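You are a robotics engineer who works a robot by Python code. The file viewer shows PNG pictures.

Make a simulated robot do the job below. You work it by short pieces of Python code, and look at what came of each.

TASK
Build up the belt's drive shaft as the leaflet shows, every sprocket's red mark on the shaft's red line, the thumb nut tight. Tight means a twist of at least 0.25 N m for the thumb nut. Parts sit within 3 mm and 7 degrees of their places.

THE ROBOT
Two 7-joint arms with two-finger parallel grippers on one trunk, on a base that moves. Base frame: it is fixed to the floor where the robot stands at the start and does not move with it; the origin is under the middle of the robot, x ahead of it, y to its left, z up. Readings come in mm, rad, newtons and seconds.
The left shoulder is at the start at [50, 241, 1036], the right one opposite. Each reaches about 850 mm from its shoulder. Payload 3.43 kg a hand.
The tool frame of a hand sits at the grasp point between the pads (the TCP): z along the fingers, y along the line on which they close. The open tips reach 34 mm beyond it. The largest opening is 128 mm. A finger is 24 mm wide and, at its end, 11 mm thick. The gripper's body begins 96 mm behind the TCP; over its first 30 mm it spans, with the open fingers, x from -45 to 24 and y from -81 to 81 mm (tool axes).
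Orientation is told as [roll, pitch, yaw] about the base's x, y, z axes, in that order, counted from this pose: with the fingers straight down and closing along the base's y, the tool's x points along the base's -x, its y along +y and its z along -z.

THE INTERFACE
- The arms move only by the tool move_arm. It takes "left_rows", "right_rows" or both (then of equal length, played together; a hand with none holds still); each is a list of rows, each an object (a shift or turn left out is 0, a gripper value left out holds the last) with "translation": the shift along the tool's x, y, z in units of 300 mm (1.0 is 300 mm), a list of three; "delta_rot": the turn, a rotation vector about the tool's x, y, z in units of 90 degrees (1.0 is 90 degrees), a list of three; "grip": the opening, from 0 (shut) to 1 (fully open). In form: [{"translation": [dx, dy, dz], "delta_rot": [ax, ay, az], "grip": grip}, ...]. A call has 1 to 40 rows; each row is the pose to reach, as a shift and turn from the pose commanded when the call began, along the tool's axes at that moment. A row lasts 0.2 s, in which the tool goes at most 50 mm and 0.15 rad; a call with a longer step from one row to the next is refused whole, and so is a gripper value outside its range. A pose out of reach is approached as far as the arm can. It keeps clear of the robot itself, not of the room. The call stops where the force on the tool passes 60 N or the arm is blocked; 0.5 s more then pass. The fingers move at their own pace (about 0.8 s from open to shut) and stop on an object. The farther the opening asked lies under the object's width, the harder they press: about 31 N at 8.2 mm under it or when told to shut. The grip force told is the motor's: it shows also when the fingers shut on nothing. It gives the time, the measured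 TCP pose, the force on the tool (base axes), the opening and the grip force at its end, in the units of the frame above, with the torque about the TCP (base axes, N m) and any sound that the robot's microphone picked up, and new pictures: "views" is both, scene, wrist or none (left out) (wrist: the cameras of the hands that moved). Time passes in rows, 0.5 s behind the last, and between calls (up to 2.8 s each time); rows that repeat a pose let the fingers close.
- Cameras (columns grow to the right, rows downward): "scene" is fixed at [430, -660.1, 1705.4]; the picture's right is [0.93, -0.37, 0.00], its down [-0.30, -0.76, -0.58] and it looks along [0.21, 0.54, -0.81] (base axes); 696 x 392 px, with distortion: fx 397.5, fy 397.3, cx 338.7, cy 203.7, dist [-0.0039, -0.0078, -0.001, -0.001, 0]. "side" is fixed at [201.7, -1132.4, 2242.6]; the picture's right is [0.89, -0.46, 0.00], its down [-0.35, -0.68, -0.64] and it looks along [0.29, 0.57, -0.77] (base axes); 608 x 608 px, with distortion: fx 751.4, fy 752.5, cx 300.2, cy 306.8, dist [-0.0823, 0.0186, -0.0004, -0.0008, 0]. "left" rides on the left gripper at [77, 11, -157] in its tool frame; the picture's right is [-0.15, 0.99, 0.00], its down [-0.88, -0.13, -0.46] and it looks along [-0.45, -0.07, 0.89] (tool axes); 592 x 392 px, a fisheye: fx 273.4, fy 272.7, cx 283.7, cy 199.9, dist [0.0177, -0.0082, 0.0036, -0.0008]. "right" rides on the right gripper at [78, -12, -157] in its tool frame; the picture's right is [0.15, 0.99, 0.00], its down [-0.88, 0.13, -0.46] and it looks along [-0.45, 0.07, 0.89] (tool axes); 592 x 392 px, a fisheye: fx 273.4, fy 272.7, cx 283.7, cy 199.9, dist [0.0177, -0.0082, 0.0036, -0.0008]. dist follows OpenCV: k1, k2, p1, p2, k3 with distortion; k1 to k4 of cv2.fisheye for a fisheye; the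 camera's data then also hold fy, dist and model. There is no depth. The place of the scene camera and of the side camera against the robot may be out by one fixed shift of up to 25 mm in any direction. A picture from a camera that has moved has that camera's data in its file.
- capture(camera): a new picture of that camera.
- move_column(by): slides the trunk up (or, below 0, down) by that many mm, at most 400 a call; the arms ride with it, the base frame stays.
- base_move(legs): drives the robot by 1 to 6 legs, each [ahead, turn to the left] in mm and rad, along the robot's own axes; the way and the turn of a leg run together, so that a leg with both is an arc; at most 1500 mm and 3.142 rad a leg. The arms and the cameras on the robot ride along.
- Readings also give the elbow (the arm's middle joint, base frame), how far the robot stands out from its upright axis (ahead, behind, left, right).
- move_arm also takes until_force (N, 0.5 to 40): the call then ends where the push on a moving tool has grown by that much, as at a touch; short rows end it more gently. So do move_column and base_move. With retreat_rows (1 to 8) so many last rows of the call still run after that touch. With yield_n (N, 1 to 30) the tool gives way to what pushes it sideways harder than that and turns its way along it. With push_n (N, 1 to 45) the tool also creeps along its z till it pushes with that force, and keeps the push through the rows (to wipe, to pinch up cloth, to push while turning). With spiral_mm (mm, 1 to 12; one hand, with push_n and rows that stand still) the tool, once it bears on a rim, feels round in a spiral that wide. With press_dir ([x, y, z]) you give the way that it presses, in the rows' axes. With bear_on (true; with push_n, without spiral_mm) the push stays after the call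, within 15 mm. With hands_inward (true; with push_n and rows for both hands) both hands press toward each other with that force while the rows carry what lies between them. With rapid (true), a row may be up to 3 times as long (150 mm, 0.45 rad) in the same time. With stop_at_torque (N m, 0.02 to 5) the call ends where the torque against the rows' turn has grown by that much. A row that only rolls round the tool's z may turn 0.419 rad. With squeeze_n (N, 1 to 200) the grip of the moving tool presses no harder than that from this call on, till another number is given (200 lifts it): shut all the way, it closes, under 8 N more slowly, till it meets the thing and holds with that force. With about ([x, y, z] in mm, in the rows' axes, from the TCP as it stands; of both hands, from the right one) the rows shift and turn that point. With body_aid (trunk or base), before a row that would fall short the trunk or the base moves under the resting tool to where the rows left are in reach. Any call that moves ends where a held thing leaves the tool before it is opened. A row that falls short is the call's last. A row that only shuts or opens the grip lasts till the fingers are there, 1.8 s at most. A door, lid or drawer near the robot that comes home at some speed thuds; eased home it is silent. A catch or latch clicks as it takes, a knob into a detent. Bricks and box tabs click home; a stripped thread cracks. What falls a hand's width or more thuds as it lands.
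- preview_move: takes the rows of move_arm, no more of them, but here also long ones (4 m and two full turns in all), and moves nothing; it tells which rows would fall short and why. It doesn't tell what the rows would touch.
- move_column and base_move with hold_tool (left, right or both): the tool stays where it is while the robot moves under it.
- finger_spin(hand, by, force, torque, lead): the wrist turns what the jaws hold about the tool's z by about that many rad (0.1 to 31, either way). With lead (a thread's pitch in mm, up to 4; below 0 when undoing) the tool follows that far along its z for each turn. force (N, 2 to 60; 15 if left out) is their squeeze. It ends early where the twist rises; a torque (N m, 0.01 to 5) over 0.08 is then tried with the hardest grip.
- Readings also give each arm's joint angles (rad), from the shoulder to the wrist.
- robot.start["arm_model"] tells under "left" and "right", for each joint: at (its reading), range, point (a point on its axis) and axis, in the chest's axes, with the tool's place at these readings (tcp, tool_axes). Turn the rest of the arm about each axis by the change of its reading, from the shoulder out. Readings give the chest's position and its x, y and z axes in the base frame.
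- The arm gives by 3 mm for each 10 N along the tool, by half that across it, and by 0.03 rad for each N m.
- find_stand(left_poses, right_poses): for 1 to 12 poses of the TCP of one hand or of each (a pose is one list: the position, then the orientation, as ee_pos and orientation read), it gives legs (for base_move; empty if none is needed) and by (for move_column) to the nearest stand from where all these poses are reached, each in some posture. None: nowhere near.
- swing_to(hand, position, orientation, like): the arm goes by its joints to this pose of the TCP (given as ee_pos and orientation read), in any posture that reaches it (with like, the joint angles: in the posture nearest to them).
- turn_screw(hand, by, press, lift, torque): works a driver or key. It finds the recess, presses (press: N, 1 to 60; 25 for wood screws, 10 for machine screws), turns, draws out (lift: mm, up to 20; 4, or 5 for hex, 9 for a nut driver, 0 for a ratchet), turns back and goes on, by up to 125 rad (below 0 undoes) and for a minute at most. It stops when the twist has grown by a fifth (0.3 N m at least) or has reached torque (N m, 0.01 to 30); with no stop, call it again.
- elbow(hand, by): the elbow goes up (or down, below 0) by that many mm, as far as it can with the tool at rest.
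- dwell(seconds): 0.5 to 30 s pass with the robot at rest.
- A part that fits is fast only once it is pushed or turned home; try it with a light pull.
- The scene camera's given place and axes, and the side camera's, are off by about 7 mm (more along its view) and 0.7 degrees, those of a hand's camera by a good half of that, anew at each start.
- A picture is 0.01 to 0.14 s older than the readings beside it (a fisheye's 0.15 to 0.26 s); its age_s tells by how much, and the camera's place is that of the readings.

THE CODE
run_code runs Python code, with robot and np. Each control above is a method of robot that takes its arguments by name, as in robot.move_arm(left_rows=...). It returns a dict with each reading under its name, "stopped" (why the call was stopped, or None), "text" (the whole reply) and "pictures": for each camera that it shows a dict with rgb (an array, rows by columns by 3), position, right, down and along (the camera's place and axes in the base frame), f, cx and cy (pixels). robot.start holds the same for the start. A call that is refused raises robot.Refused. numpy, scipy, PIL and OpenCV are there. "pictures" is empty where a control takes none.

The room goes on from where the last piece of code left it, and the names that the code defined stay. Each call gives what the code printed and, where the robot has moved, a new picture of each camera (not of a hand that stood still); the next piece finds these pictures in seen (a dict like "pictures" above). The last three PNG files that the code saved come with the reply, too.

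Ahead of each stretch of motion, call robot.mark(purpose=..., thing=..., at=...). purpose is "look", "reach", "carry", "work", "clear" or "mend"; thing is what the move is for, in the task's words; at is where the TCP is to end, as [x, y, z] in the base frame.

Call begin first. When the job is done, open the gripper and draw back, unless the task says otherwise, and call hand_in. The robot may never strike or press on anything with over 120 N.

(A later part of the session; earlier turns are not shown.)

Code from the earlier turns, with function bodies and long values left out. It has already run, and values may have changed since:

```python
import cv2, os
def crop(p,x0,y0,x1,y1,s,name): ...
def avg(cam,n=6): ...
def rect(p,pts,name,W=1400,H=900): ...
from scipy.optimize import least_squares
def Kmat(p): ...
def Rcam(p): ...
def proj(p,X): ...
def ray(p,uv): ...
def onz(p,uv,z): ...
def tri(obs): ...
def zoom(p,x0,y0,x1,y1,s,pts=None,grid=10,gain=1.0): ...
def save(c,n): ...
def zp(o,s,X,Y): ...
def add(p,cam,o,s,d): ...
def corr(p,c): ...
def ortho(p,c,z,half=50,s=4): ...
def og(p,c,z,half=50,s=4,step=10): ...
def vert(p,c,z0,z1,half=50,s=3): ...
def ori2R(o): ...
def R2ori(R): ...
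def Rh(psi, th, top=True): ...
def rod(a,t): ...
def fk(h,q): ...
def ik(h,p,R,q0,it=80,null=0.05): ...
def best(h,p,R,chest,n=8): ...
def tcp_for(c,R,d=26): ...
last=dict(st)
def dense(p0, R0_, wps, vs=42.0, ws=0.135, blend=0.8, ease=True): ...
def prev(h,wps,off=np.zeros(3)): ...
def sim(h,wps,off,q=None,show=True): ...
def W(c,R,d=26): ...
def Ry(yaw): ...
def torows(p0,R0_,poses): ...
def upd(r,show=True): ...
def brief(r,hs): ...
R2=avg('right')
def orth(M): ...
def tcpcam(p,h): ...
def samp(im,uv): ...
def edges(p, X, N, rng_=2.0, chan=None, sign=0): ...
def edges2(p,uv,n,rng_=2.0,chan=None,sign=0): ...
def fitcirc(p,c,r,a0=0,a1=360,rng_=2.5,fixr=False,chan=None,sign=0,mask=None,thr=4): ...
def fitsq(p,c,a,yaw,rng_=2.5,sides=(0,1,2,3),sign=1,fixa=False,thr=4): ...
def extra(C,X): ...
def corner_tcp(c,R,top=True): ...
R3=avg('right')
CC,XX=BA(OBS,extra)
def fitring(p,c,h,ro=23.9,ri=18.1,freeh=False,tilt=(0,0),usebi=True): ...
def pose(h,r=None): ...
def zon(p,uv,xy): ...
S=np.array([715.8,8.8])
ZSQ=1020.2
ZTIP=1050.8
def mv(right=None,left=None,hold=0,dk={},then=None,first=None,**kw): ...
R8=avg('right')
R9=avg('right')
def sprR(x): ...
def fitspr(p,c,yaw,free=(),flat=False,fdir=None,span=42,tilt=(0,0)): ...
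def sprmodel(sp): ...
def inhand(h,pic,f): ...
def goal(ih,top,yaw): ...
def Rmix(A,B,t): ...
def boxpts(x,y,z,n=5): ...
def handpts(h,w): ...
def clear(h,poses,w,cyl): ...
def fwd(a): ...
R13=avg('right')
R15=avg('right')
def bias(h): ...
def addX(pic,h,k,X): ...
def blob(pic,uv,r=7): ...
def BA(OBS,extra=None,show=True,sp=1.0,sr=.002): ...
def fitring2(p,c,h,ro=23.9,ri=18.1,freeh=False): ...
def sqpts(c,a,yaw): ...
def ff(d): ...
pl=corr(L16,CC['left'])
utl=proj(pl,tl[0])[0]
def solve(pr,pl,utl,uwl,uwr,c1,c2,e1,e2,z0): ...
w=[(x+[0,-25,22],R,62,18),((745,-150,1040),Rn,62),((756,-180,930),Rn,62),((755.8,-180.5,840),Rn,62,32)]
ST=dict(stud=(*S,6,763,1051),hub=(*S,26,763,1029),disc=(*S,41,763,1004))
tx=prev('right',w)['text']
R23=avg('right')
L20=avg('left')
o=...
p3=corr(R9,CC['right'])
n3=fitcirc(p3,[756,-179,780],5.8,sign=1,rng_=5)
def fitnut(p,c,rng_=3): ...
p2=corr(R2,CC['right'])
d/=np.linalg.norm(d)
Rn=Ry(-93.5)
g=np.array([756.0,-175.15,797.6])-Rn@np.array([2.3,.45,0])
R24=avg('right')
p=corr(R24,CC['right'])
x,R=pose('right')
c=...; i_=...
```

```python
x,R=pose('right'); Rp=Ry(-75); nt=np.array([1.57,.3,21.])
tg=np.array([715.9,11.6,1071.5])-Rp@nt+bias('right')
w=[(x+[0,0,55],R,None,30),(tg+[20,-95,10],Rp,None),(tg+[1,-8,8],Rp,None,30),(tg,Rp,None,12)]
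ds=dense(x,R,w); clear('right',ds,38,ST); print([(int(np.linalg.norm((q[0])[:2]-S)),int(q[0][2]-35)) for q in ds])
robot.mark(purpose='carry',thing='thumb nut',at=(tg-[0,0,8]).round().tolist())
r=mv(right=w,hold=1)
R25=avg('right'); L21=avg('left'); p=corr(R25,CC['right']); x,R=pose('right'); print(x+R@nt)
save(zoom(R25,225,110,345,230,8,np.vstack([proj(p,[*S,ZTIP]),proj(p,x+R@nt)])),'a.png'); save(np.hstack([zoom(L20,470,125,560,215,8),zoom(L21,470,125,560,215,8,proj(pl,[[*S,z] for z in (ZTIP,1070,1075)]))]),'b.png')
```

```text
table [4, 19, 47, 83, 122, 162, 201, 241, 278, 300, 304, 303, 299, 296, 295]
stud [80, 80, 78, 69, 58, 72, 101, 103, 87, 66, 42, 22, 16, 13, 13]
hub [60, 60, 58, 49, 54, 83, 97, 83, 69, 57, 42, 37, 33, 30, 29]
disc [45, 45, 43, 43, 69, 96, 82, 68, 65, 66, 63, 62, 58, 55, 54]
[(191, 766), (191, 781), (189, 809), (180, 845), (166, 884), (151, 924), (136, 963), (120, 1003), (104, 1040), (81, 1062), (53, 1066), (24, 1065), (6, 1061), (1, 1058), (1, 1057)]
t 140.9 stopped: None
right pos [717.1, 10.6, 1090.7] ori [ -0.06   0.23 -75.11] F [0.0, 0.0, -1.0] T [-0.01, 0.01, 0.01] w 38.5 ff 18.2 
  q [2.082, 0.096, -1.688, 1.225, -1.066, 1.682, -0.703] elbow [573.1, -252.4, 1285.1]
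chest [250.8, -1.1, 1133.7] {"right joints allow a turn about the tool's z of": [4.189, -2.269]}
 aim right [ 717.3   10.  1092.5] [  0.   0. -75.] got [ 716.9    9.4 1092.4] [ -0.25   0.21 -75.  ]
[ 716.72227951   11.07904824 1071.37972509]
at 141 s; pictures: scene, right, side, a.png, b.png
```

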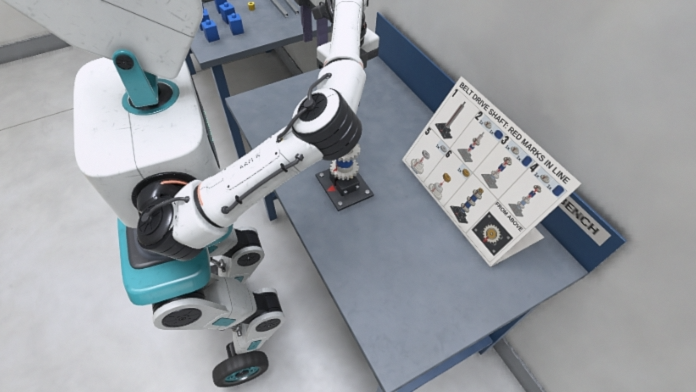

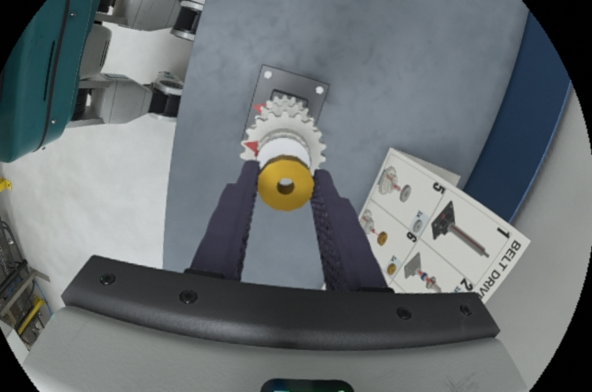

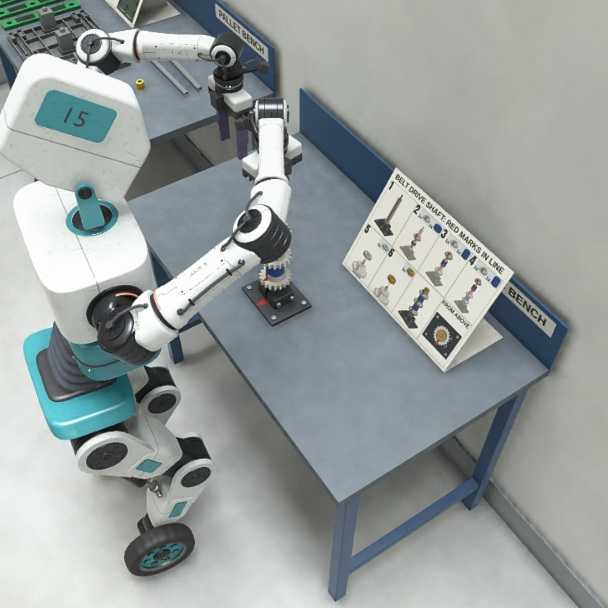

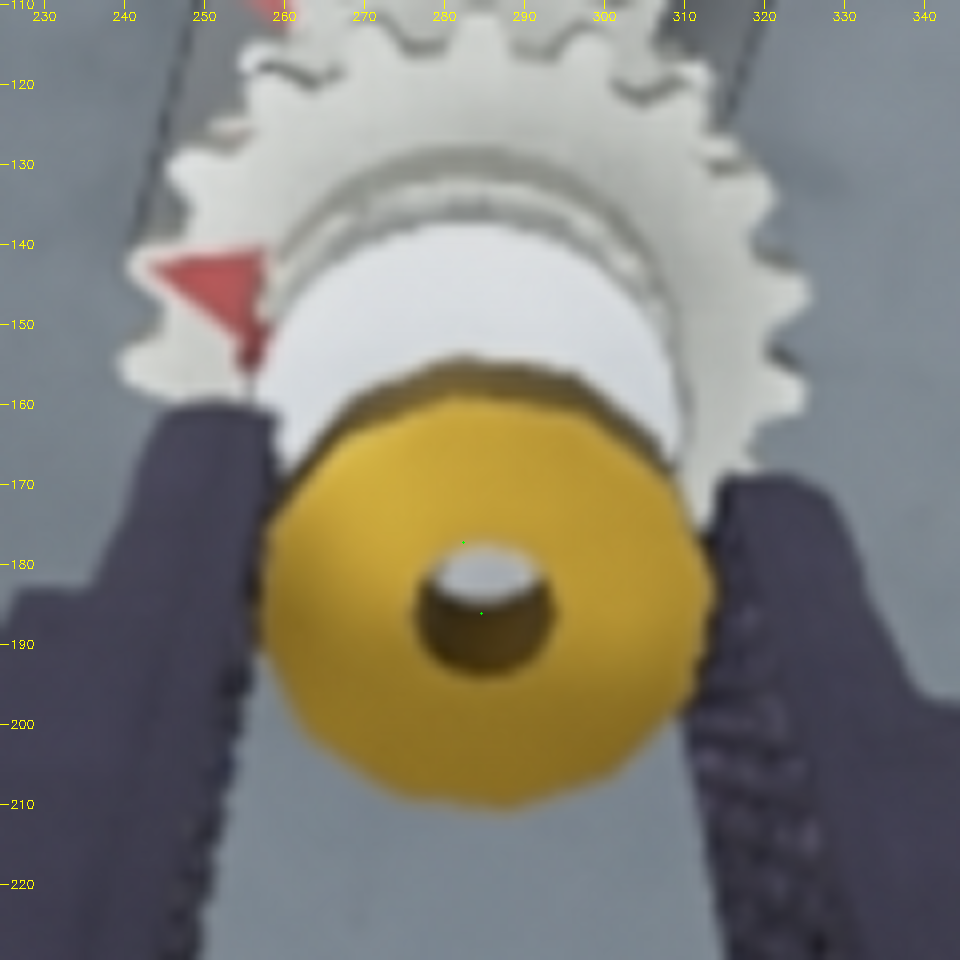

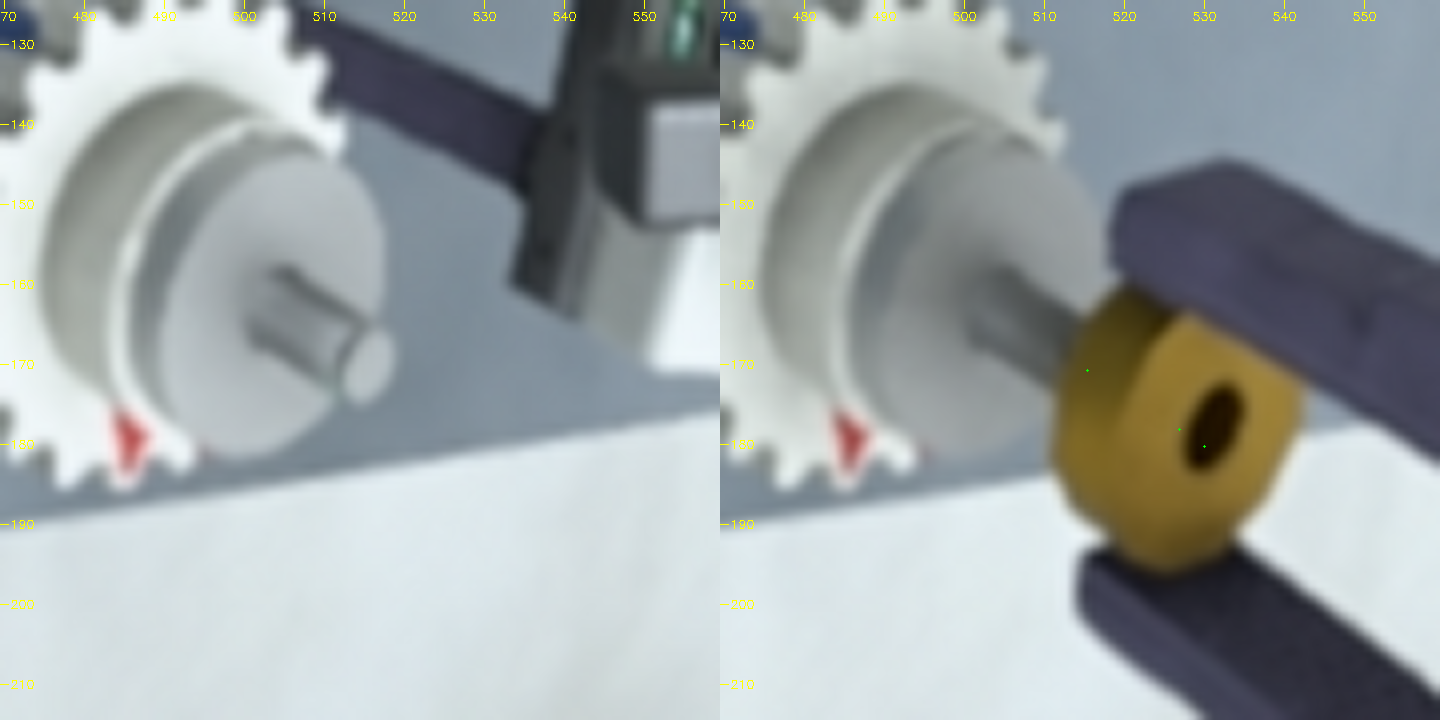

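```python
def nutoff(Rpic,Lpic,zguess,uvl):
    pr=corr(Rpic,CC['right']); pl2=dict(pl); pl2['rgb']=Lpic['rgb']; x,R=tcpcam(Rpic,'right'); z0=(x+R@nt)[2]
    wl=fitcirc(pl2,onz(pl2,uvl,zguess),6.1,sign=1,fixr=True,rng_=2); uwl=proj(pl2,wl[0])[0]
    wr=fitcirc(pr,x+R@nt,6.15,np.r_[190:380:5],sign=1,fixr=True,rng_=1.5); uwr=proj(pr,wr[0])[0]
    ws=fitcirc(pr,[716,11,1027],23.0,np.r_[30:180:4],sign=-1,fixr=True,rng_=2.5); uws=proj(pr,ws[0])[0]; print(ws[:3],fitcirc(pr,ws[0],23.0,np.r_[30:180:4],sign=-1,rng_=1.5)[:3])
    # has the left camera shifted?
    g0=L20['rgb'][128:190,462:492].astype(np.float32).mean(2); g1=Lpic['rgb'][128:190,462:492].astype(np.float32).mean(2)
    M=cv2.findTransformECC(cv2.Laplacian(cv2.GaussianBlur(g0,(0,0),1),-1),cv2.Laplacian(cv2.GaussianBlur(g1,(0,0),1),-1),np.eye(2,3,dtype=np.float32),cv2.MOTION_TRANSLATION)[1]; print('left shift',M[:,2]); uwl=uwl-M[:,2]
    def ff(v):
        W_,dr,dl=v[:3],v[3:6],v[6:9]
        return np.r_[(proj(pl,np.r_[S,ZTIP]-dl)[0]-utl)/.15,(proj(pl,W_-dl)[0]-uwl)/.15,(proj(pr,W_-dr)[0]-uwr)/.15,(proj(pr,WS-dr)[0]-uws)/.4,dr/2.5,dl/3,(W_[2]-dr[2]-z0)/1.5]
    s=least_squares(ff,np.r_[S,z0,np.zeros(6)]); print(s.x.round(2),s.fun.round(1),'offset',(S-s.x[:2]).round(2)); return s.x
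pl2=dict(pl); pl2['rgb']=L20['rgb']
tl=fitcirc(pl2,onz(pl,(515.6,170.3),ZTIP),5.08,sign=-1,fixr=True,rng_=1.5); print(utl,proj(pl,tl[0])[0]); utl=proj(pl,tl[0])[0]
wl=fitcirc(pl2,[*S,1029],23,np.r_[30:140:5,250:290:5],sign=-1,fixr=True,rng_=1.5); print(wl[:3],tl[0])
WS=np.r_[S+[np.clip(wl[0][0]-tl[0][0],-.4,.4),0],1029]
v=nutoff(R25,L21,1073,(531.3,177.8))
```

```text
[515.73435908 170.56311047] [515.74618236 170.42175074]
(array([ 716.08408874,    7.34840266, 1029.        ]), 23, np.float64(0.07794156673283048)) [ 716.20707755    8.4879861  1050.8       ]
(array([ 714.64524486,   11.44161079, 1027.        ]), 23.0, np.float64(0.08617761246486921)) (array([ 714.56575051,   11.77387218, 1027.        ]), np.float64(22.72477504458388), np.float64(0.08581533801933716))
left shift [0.03602367 0.07541627]
[ 718.01    8.87 1075.18    1.04   -2.34    3.36   -0.69   -0.34   -0.63] [ 0.4 -0.2 -0.4  0.2  0.1  0.2 -0.4 -0.6  0.4 -0.9  1.3 -0.2 -0.1 -0.2  0.3] offset [-2.21 -0.07]
at 141 s; pictures: none, as the robot has not moved
```

```python
x,R=pose('right')
r=mv(right=[(x+[-2.2,-0.1,-7],R,None,4)],dk=dict(blend=0),hold=1)
R26=avg('right'); L22=avg('left')
v=nutoff(R26,L22,1068,proj(pl,[*S,1068.5])[0])
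save(np.hstack([zoom(R26,255,150,315,210,12),zoom(L22,470,125,560,215,8)]),'a.png')
```

```text
t 141.7 stopped: None
right pos [715.3, 8.9, 1085.5] ori [ -0.06   0.23 -75.11] F [-0.4, 0.0, -0.4] T [-0.02, -0.01, -0.01] w 38.5 ff 18.8 
  q [2.075, 0.103, -1.691, 1.25, -1.072, 1.669, -0.691] elbow [573.9, -252.1, 1280.3]
chest [250.8, -1.1, 1133.7] {"right joints allow a turn about the tool's z of": [4.189, -2.269]}
 aim right [ 714.7    9.3 1085.4] [ -0.25   0.21 -75.  ] got [ 714.8   10.2 1085.4] [ -0.07   0.18 -75.03]
(array([ 715.12238131,   11.96520656, 1027.        ]), 23.0, np.float64(0.12227387125726175)) (array([ 715.06766613,   12.23820758, 1027.        ]), np.float64(22.776353350033112), np.float64(0.11583138614118837))
left shift [-0.10244326  0.00888227]
[ 715.54    8.9  1067.81    0.64   -2.97    3.1    -0.64   -0.14   -0.48] [ 0.5 -0.3 -0.5  0.2  0.1  0.3 -0.5 -0.7  0.3 -1.2  1.2 -0.2 -0.  -0.2  0.2] offset [ 0.26 -0.1 ]
at 142 s; pictures: scene, right, side, a.png
```

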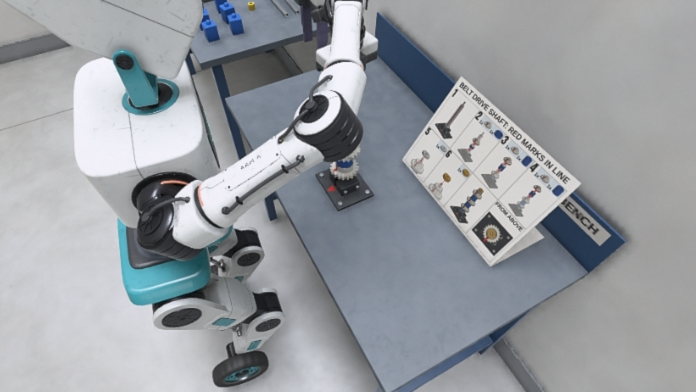

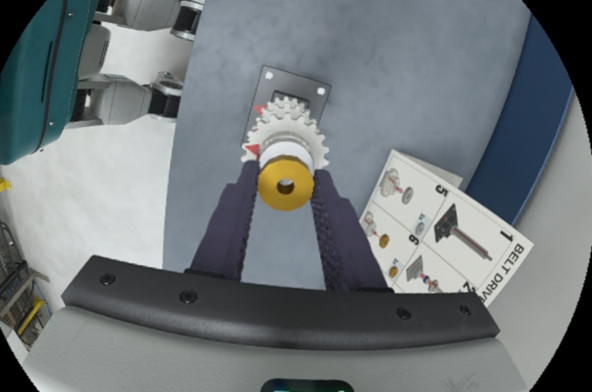

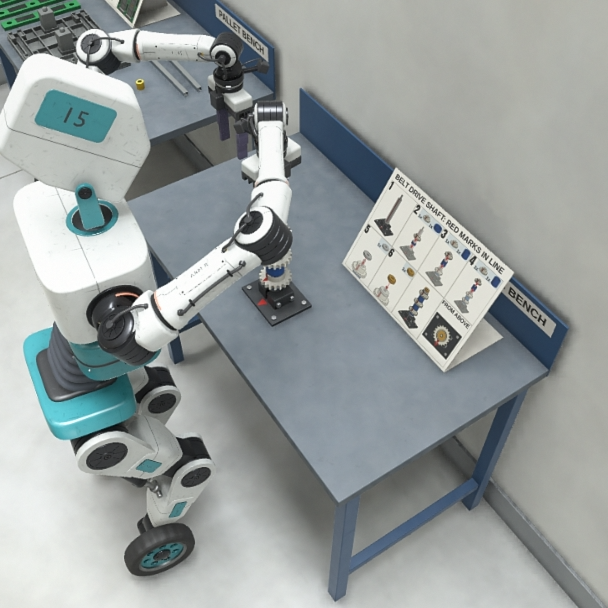

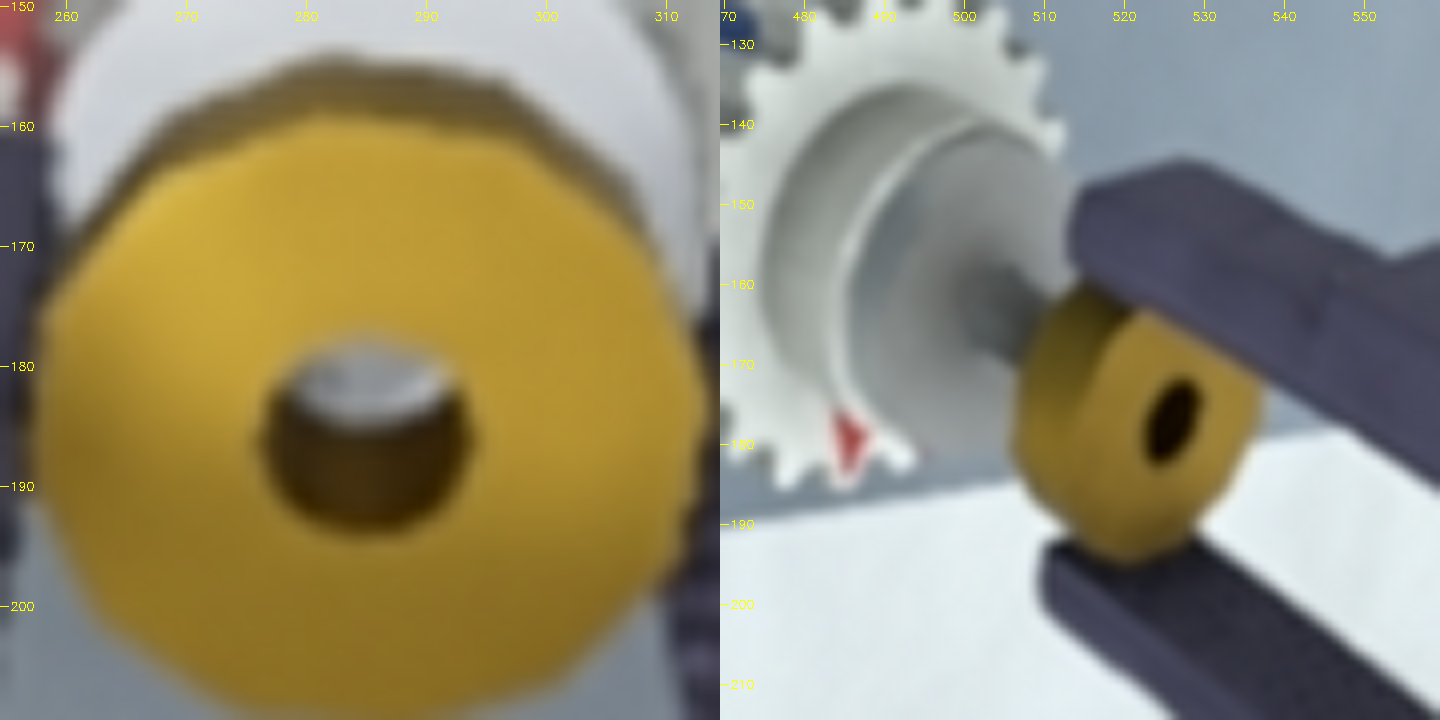

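```python
x,R=pose('right'); e0=np.array(last['right_ee_pos'])
r=mv(right=[(x+[.2,0,-1.4],R,None,1.5),(x+[.2,0,-15],R,None,1.5)],dk=dict(blend=0),until_force=3)
print(pose('right')[0]-x,last['right_ee_pos']-e0)
R27=avg('right'); L23=avg('left'); dz=(last['right_ee_pos']-e0)[2]
v=nutoff(R27,L23,1068+dz,proj(pl,[*S,1068.5+dz])[0])
save(np.hstack([zoom(R27,255,150,315,210,12),zoom(L23,470,125,560,215,8)]),'a.png')
save(zoom(R15,295,0,400,100,9),'b.png')
```

```text
t 144.5 stopped: stopped in row 10 (right hand): the force on the tool changed by as much as was asked; the commanded pose now lies on the row's line, as far along as the tool got
right pos [714.8, 10.3, 1072.0] ori [ -0.06   0.23 -75.11] F [-0.4, 0.5, 0.0] T [-0.01, -0.05, 0.0] w 38.5 ff 18.7 
  q [2.065, 0.11, -1.717, 1.278, -1.072, 1.63, -0.684] elbow [578.3, -254.1, 1282.2]
chest [250.9, -0.4, 1136.3] {"right joints allow a turn about the tool's z of": [4.189, -2.269], 'stopped in row 10 (right hand)': "the force on the tool changed by as much as was asked; the commanded pose now lies on the row's line, as far along as the tool got"}
 aim right [ 715.    10.2 1070.4] [ -0.07   0.18 -75.03] got [ 716.    11.4 1071.9] [ -0.03   0.23 -75.06]
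[  1.23485265   1.2513911  -13.56260798] [ -0.5   1.4 -13.5]
(array([ 716.14644153,   12.7361635 , 1027.        ]), 23.0, np.float64(0.07654022495589885)) (array([ 716.03766084,   13.03326796, 1027.        ]), np.float64(22.746008451319497), np.float64(0.08163587107065062))
left shift [-0.1223931  -0.25629577]
[ 715.8     9.51 1053.92   -0.22   -3.87    2.96   -0.57    0.23   -0.21] [ 0.8 -0.4 -0.8  0.4  0.2  0.5 -0.8 -1.2 -0.1 -1.5  1.2 -0.2  0.1 -0.1  0. ] offset [ 0.   -0.71]
at 144 s; pictures: scene, right, side, a.png, b.png
```

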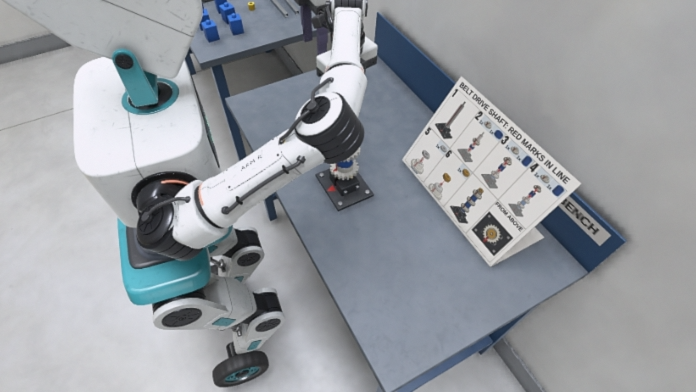

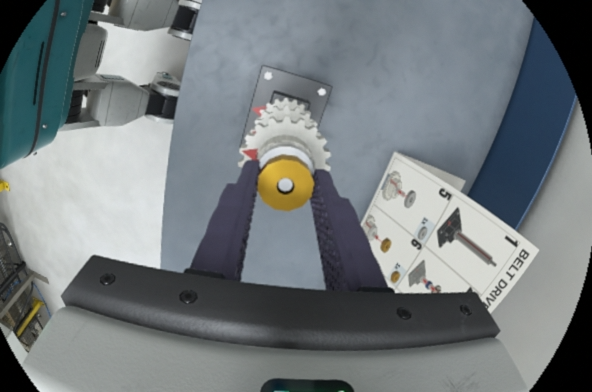

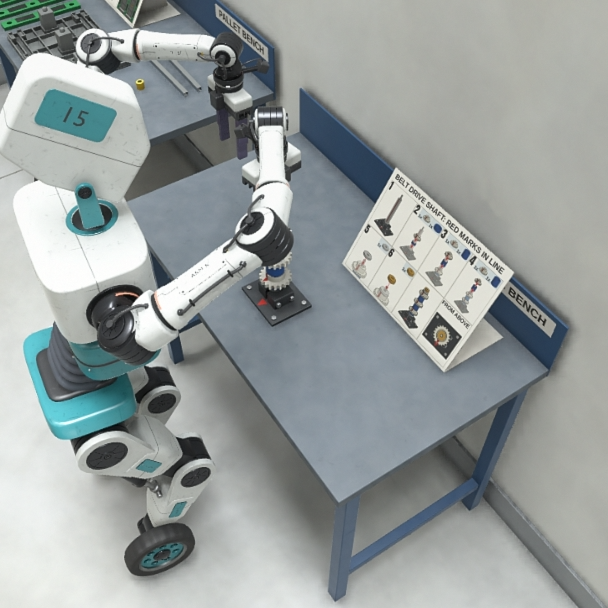

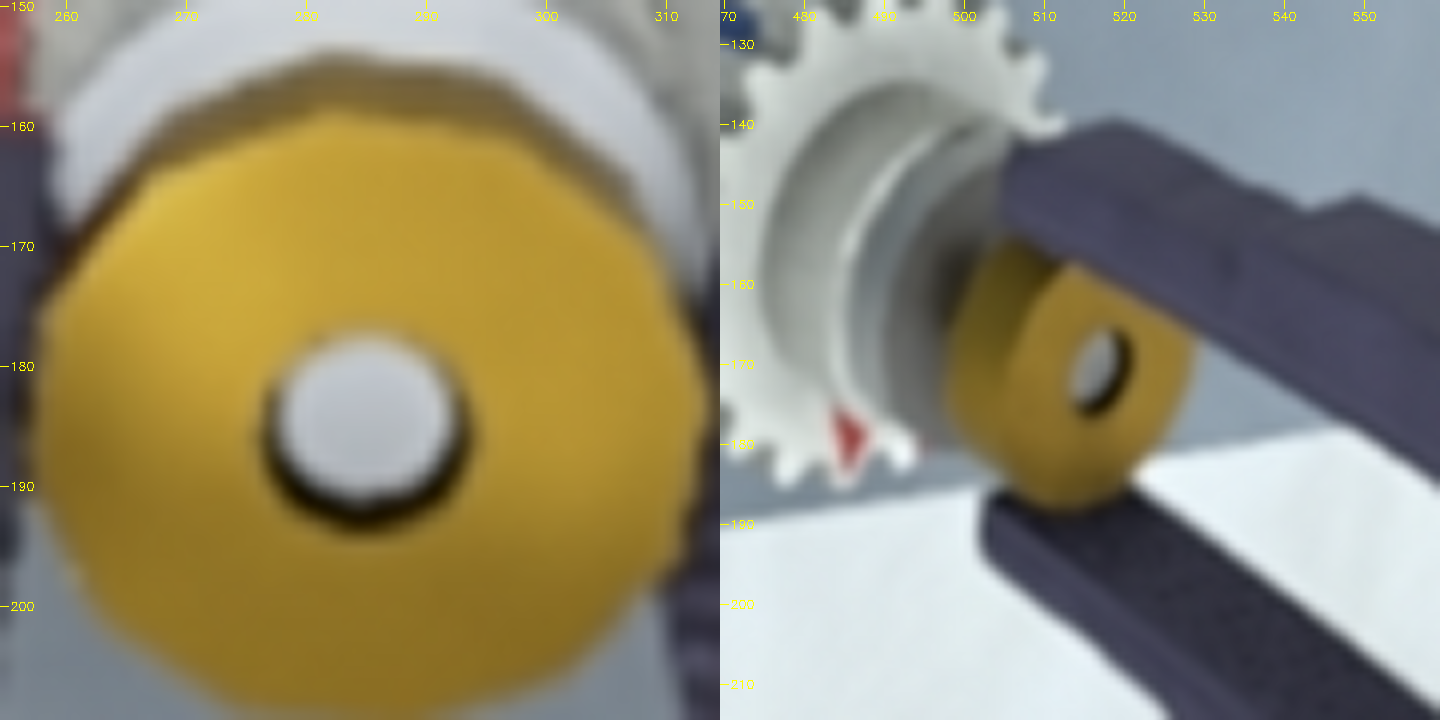

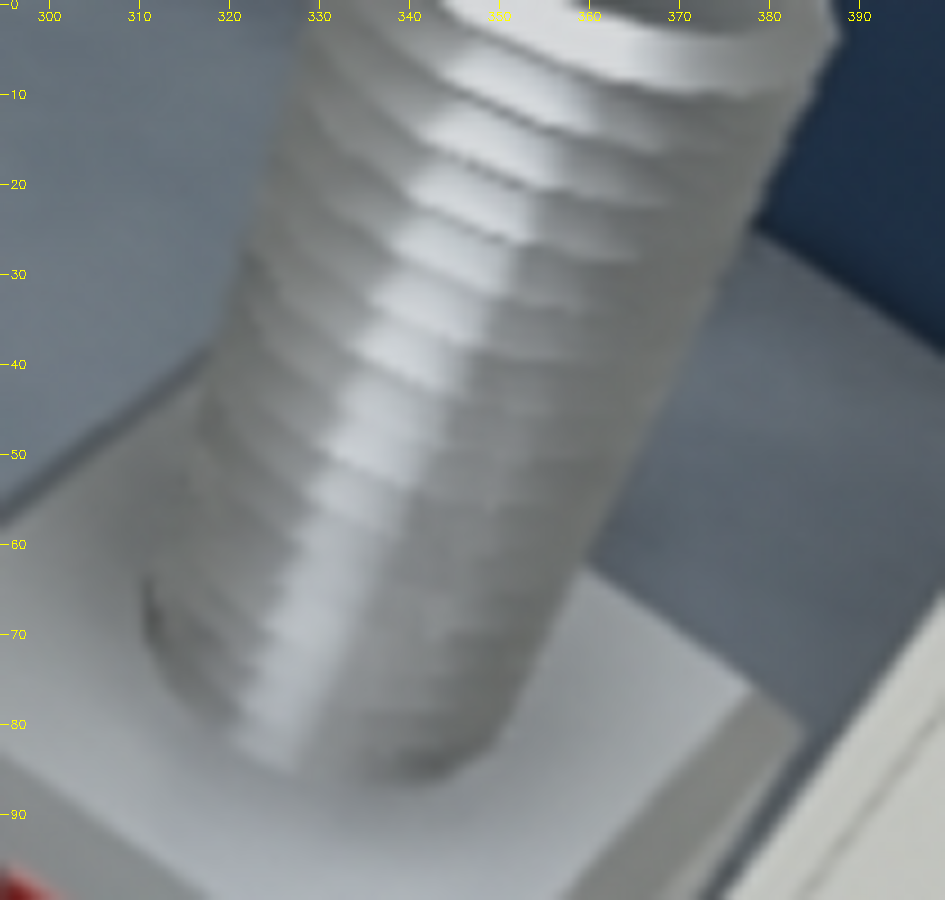

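```python
p=corr(R15,CC['right']); c=onz(p,zp((295,0),9,330,650),ZSQ)[:2]; print(c)
def oncyl(p,uv,c,r):
    v=ray(p,uv)[0]; o=p['position'][:2]-c; a=v[:2]@v[:2]; b=o@v[:2]; t=(-b-np.sqrt(b*b-a*(o@o-r*r)))/a; return p['position']+t*v
print(np.diff([oncyl(p,zp((295,0),9,*u),c,6)[2] for u in ((500,105),(485,167),(470,223),(455,276),(440,328),(425,376))]))
d=p['position'][:2]-c; az=np.degrees(np.arctan2(d[1],d[0]))
A_,Z_=np.meshgrid(np.radians(az+np.linspace(-75,75,500)),np.linspace(1052,1030,700))
uv=proj(p,np.c_[c[0]+6*np.cos(A_.ravel()),c[1]+6*np.sin(A_.ravel()),Z_.ravel()]).astype(np.float32).reshape(700,500,2)
save(cv2.remap(R15['rgb'],uv[...,0],uv[...,1],cv2.INTER_CUBIC),'a.png')
```

```text
[716.07817811  10.23699361]
[-1.87135098 -1.76540041 -1.73608571 -1.7640509  -1.69746326]
at 144 s; pictures: a.png
```

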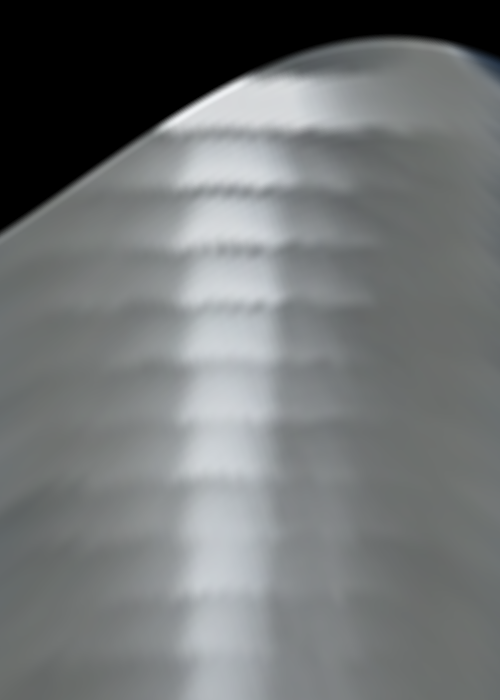

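```python
x,R=pose('right')
robot.mark(purpose='work',thing='thumb nut',at=(x-[0,0,9]).round().tolist())
r=upd(robot.finger_spin(hand='right',by=6.28,force=15,torque=0.4,lead=1.75))
R28=avg('right'); L24=avg('left')
save(np.hstack([zoom(R28,245,140,325,220,9),zoom(L24,470,125,560,215,8)]),'a.png')
```

```text
time: 156.8
left_ee_pos: [724.3, 256.2, 1102.0]
left_orientation: [-0.004, -0.01, -3.026]
left_force: [0.8, 0.0, 0.2]
left_mean force: [-0.26, 0.11, -0.21]
left_wrist_torque: [-0.01, 0.05, -0.03]
left_grip_width: 75.8
left_finger_force: 0.0
left_joint angles: [2.375, 0.698, -2.121, 1.52, -0.984, 1.641, 0.785]
left_elbow: [479.7, 428.0, 1308.7]
right_ee_pos: [713.2, 11.3, 1070.8]
right_orientation: [-0.007, 0.0, 1.836]
right_force: [0.6, 0.9, -0.2]
right_mean force: [0.31, -0.16, 0.16]
right_wrist_torque: [-0.01, 0.0, 0.01]
right_grip_width: 58.4
right_finger_force: 0.0
right_joint angles: [2.211, 0.077, -1.939, 1.293, -0.876, 1.492, 2.375]
right_elbow: [556.5, -247.0, 1315.5]
trunk travel left (down, up): [-307.0, 94.0]
robot x, y, heading: [252.4, 1.3, 0.001]
stands out: [574.0, 280.0, 501.0, 314.0]
chest position: [250.9, -0.3, 1136.6]
chest axes: [[1.0, 0.0001, 0.0], [-0.0001, 1.0, -0.0001], [0.0, 0.0001, 1.0]]
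fingers rolled: 6.283
strokes: 3
at 157 s; pictures: scene, right, side, a.png
```

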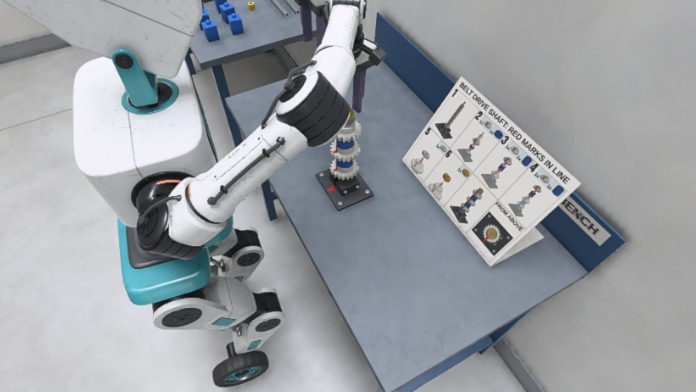

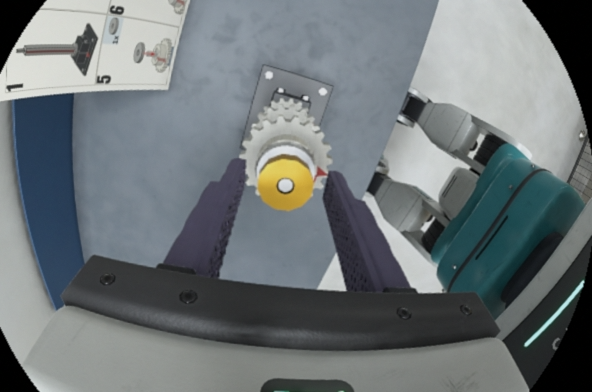

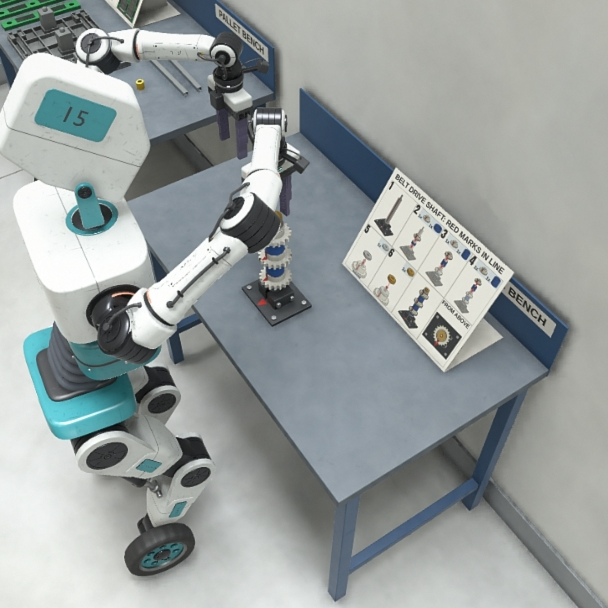

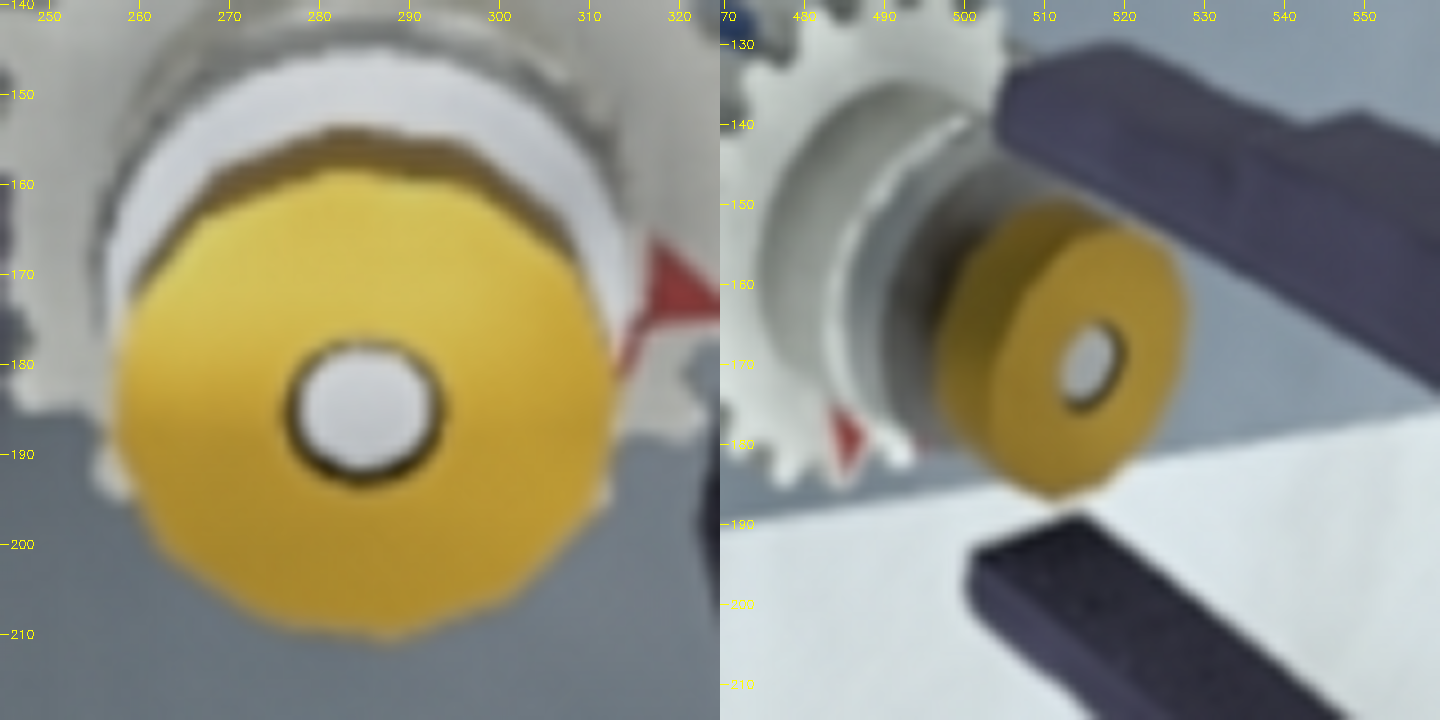

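```python
r=upd(robot.finger_spin(hand='right',by=31,force=15,torque=0.4,lead=1.75))
R29=avg('right'); L25=avg('left')
save(np.hstack([zoom(R29,245,140,325,220,9),zoom(L25,460,120,550,210,8)]),'a.png')
```

```text
time: 210.9
left_ee_pos: [724.3, 256.1, 1102.0]
left_orientation: [-0.005, -0.01, -3.026]
left_force: [-0.1, -0.7, 0.5]
left_mean force: [-0.06, 0.05, -0.23]
left_wrist_torque: [0.03, 0.01, 0.03]
left_grip_width: 75.8
left_finger_force: 0.1
left_joint angles: [2.375, 0.698, -2.121, 1.52, -0.984, 1.641, 0.785]
left_elbow: [479.7, 428.0, 1308.7]
right_ee_pos: [715.1, 8.0, 1063.5]
right_orientation: [0.003, -0.005, 1.424]
right_force: [0.1, -0.6, 1.0]
right_mean force: [0.05, -0.05, -0.15]
right_wrist_torque: [0.02, 0.01, -0.03]
right_grip_width: 58.3
right_finger_force: 0.1
right_joint angles: [2.229, 0.068, -1.984, 1.3, -0.838, 1.459, 2.765]
right_elbow: [552.4, -243.0, 1320.6]
trunk travel left (down, up): [-307.0, 94.0]
robot x, y, heading: [252.4, 1.3, 0.001]
stands out: [574.0, 280.0, 501.0, 312.0]
chest position: [250.9, -0.4, 1136.6]
chest axes: [[1.0, 0.0, 0.0], [0.0, 1.0, 0.0], [0.0, 0.0, 1.0]]
fingers rolled: 18.85
strokes: 8
stopped: it turns too hard, or the strokes slip, at about 0.39 N m
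at 211 s; pictures: scene, right, side, a.png
```

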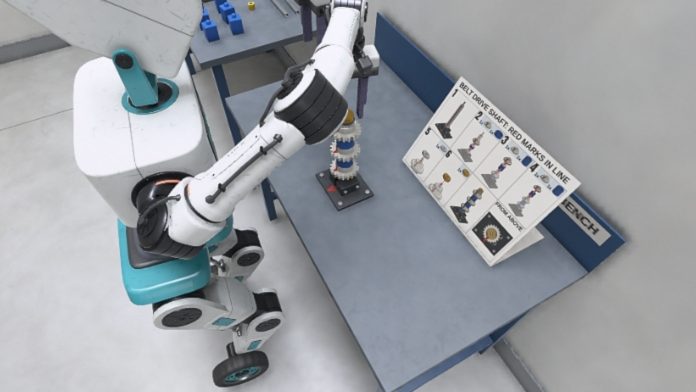

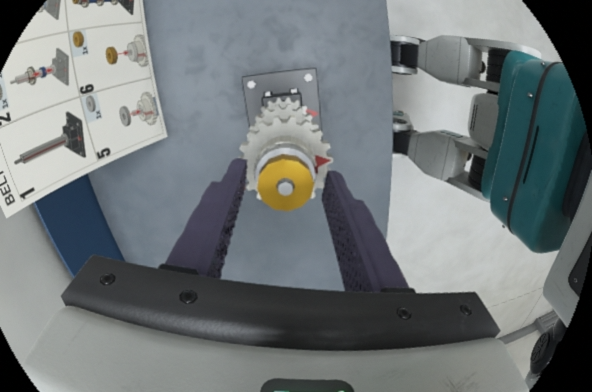

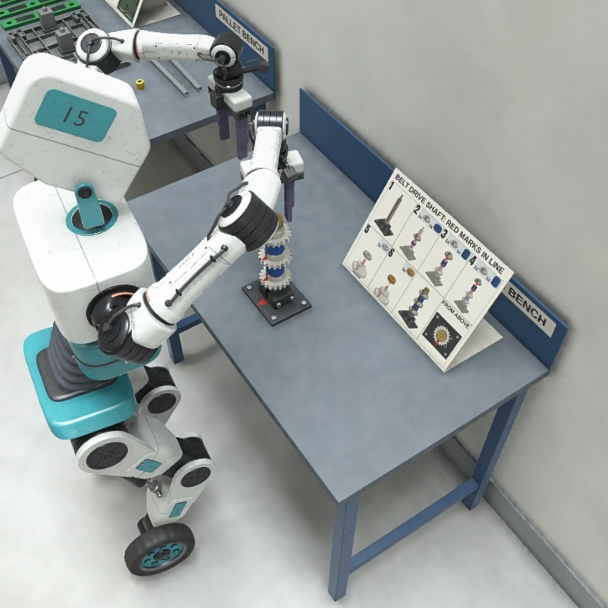

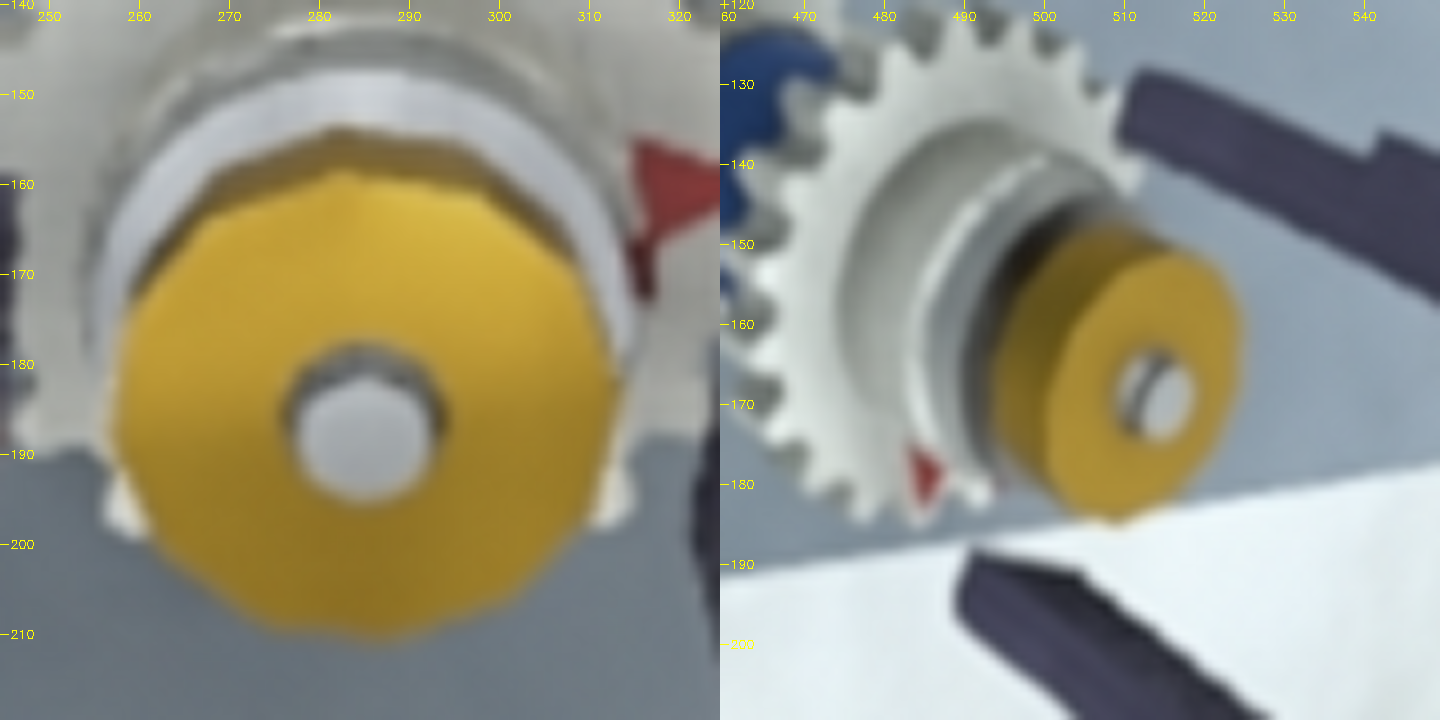

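```python
def zfit(p,c,r,arc,zs,**kw):
    # height at which an edge of radius r is concentric with c
    d=np.array(c[:2])-p['position'][:2]; d/=np.linalg.norm(d)
    o=fitcirc(p,[*c[:2],zs],r,arc,fixr=True,**kw); X=zon(p,proj(p,o[0])[0],c[:2]); return X[2],o[3]
for nm,pic in (('held',R25),('held2',R26),('tight',R29)):
    p=corr(pic,CC['right']); x,R=tcpcam(pic,'right'); az=np.degrees(np.arctan2(*(p['position']-x)[[1,0]]))
    c=x+R@nt; o=fitcirc(p,c,19.94,np.r_[az-45:az+46:3,az+135:az+226:3],rng_=2,fixr=True); c=o[0]
    zb,u1=zfit(p,c,19.94,np.r_[az-45:az+46:3],c[2]-12,sign=1,rng_=2); pts=[o[3],u1]
    s=f'{nm} top {c.round(1)} rim height {c[2]-zb:.1f}'
    if nm!='tight':
        zh,u2=zfit(p,c,6.15,np.r_[az+145:az+216:5],c[2]-16,sign=-1,rng_=2); s+=f' bore depth {c[2]-zh:.1f}'
    zw,u3=zfit(p,c,22.8,np.r_[az-50:az+51:3],c[2]-dict(held=45,held2=38,tight=18)[nm],sign=-1,rng_=2); s+=f' washer top below nut top {c[2]-zw:.1f}'
    print(s)
pl2=dict(pl); pl2['rgb']=L25['rgb']
tl=fitcirc(pl2,onz(pl,(515.3,169.6),ZTIP),5.08,sign=-1,fixr=True,rng_=1.5,chan=[0,0,1.]); c=tl[0]; az=70
a1=zfit(pl2,c,19.94,np.r_[az+120:az+241:5],1046,rng_=2); a2=zfit(pl2,c,19.94,np.r_[az-40:az+41:5],1034,rng_=2,chan=[1,0,-1.],sign=-1); a3=zfit(pl2,c,22.9,np.r_[az-40:az+41:5],1030,rng_=2,sign=1)
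print('left view: nut top',a1[0],'rim bottom',a2[0],'washer top',a3[0])
save(zoom(L25,475,135,535,195,14,np.vstack([a1[1],a2[1],a3[1],tl[3]])),'a.png')
save(np.hstack([zoom(R9,218,2,263,47,12,grid=0,gain=1.5),zoom(R3,225,0,270,45,12,grid=0,gain=1.5),zoom(R13,417,95,462,140,12,grid=0)]),'b.png')
save(np.hstack([zoom(R13,535,145,590,205,12,grid=0),zoom(R8,425,10,475,70,12,grid=0)]),'c.png')
```

```text
held top [ 716.9   11.3 1071.4] rim height 11.0 bore depth 16.1 washer top below nut top 48.1
held2 top [ 714.8   12.  1064.4] rim height 11.0 bore depth 15.8 washer top below nut top 37.7
tight top [ 716.1    6.6 1044.8] rim height 11.4 washer top below nut top 18.2
left view: nut top 1045.7 rim bottom 1034.1 washer top 1030.1
at 211 s; pictures: a.png, b.png, c.png
```

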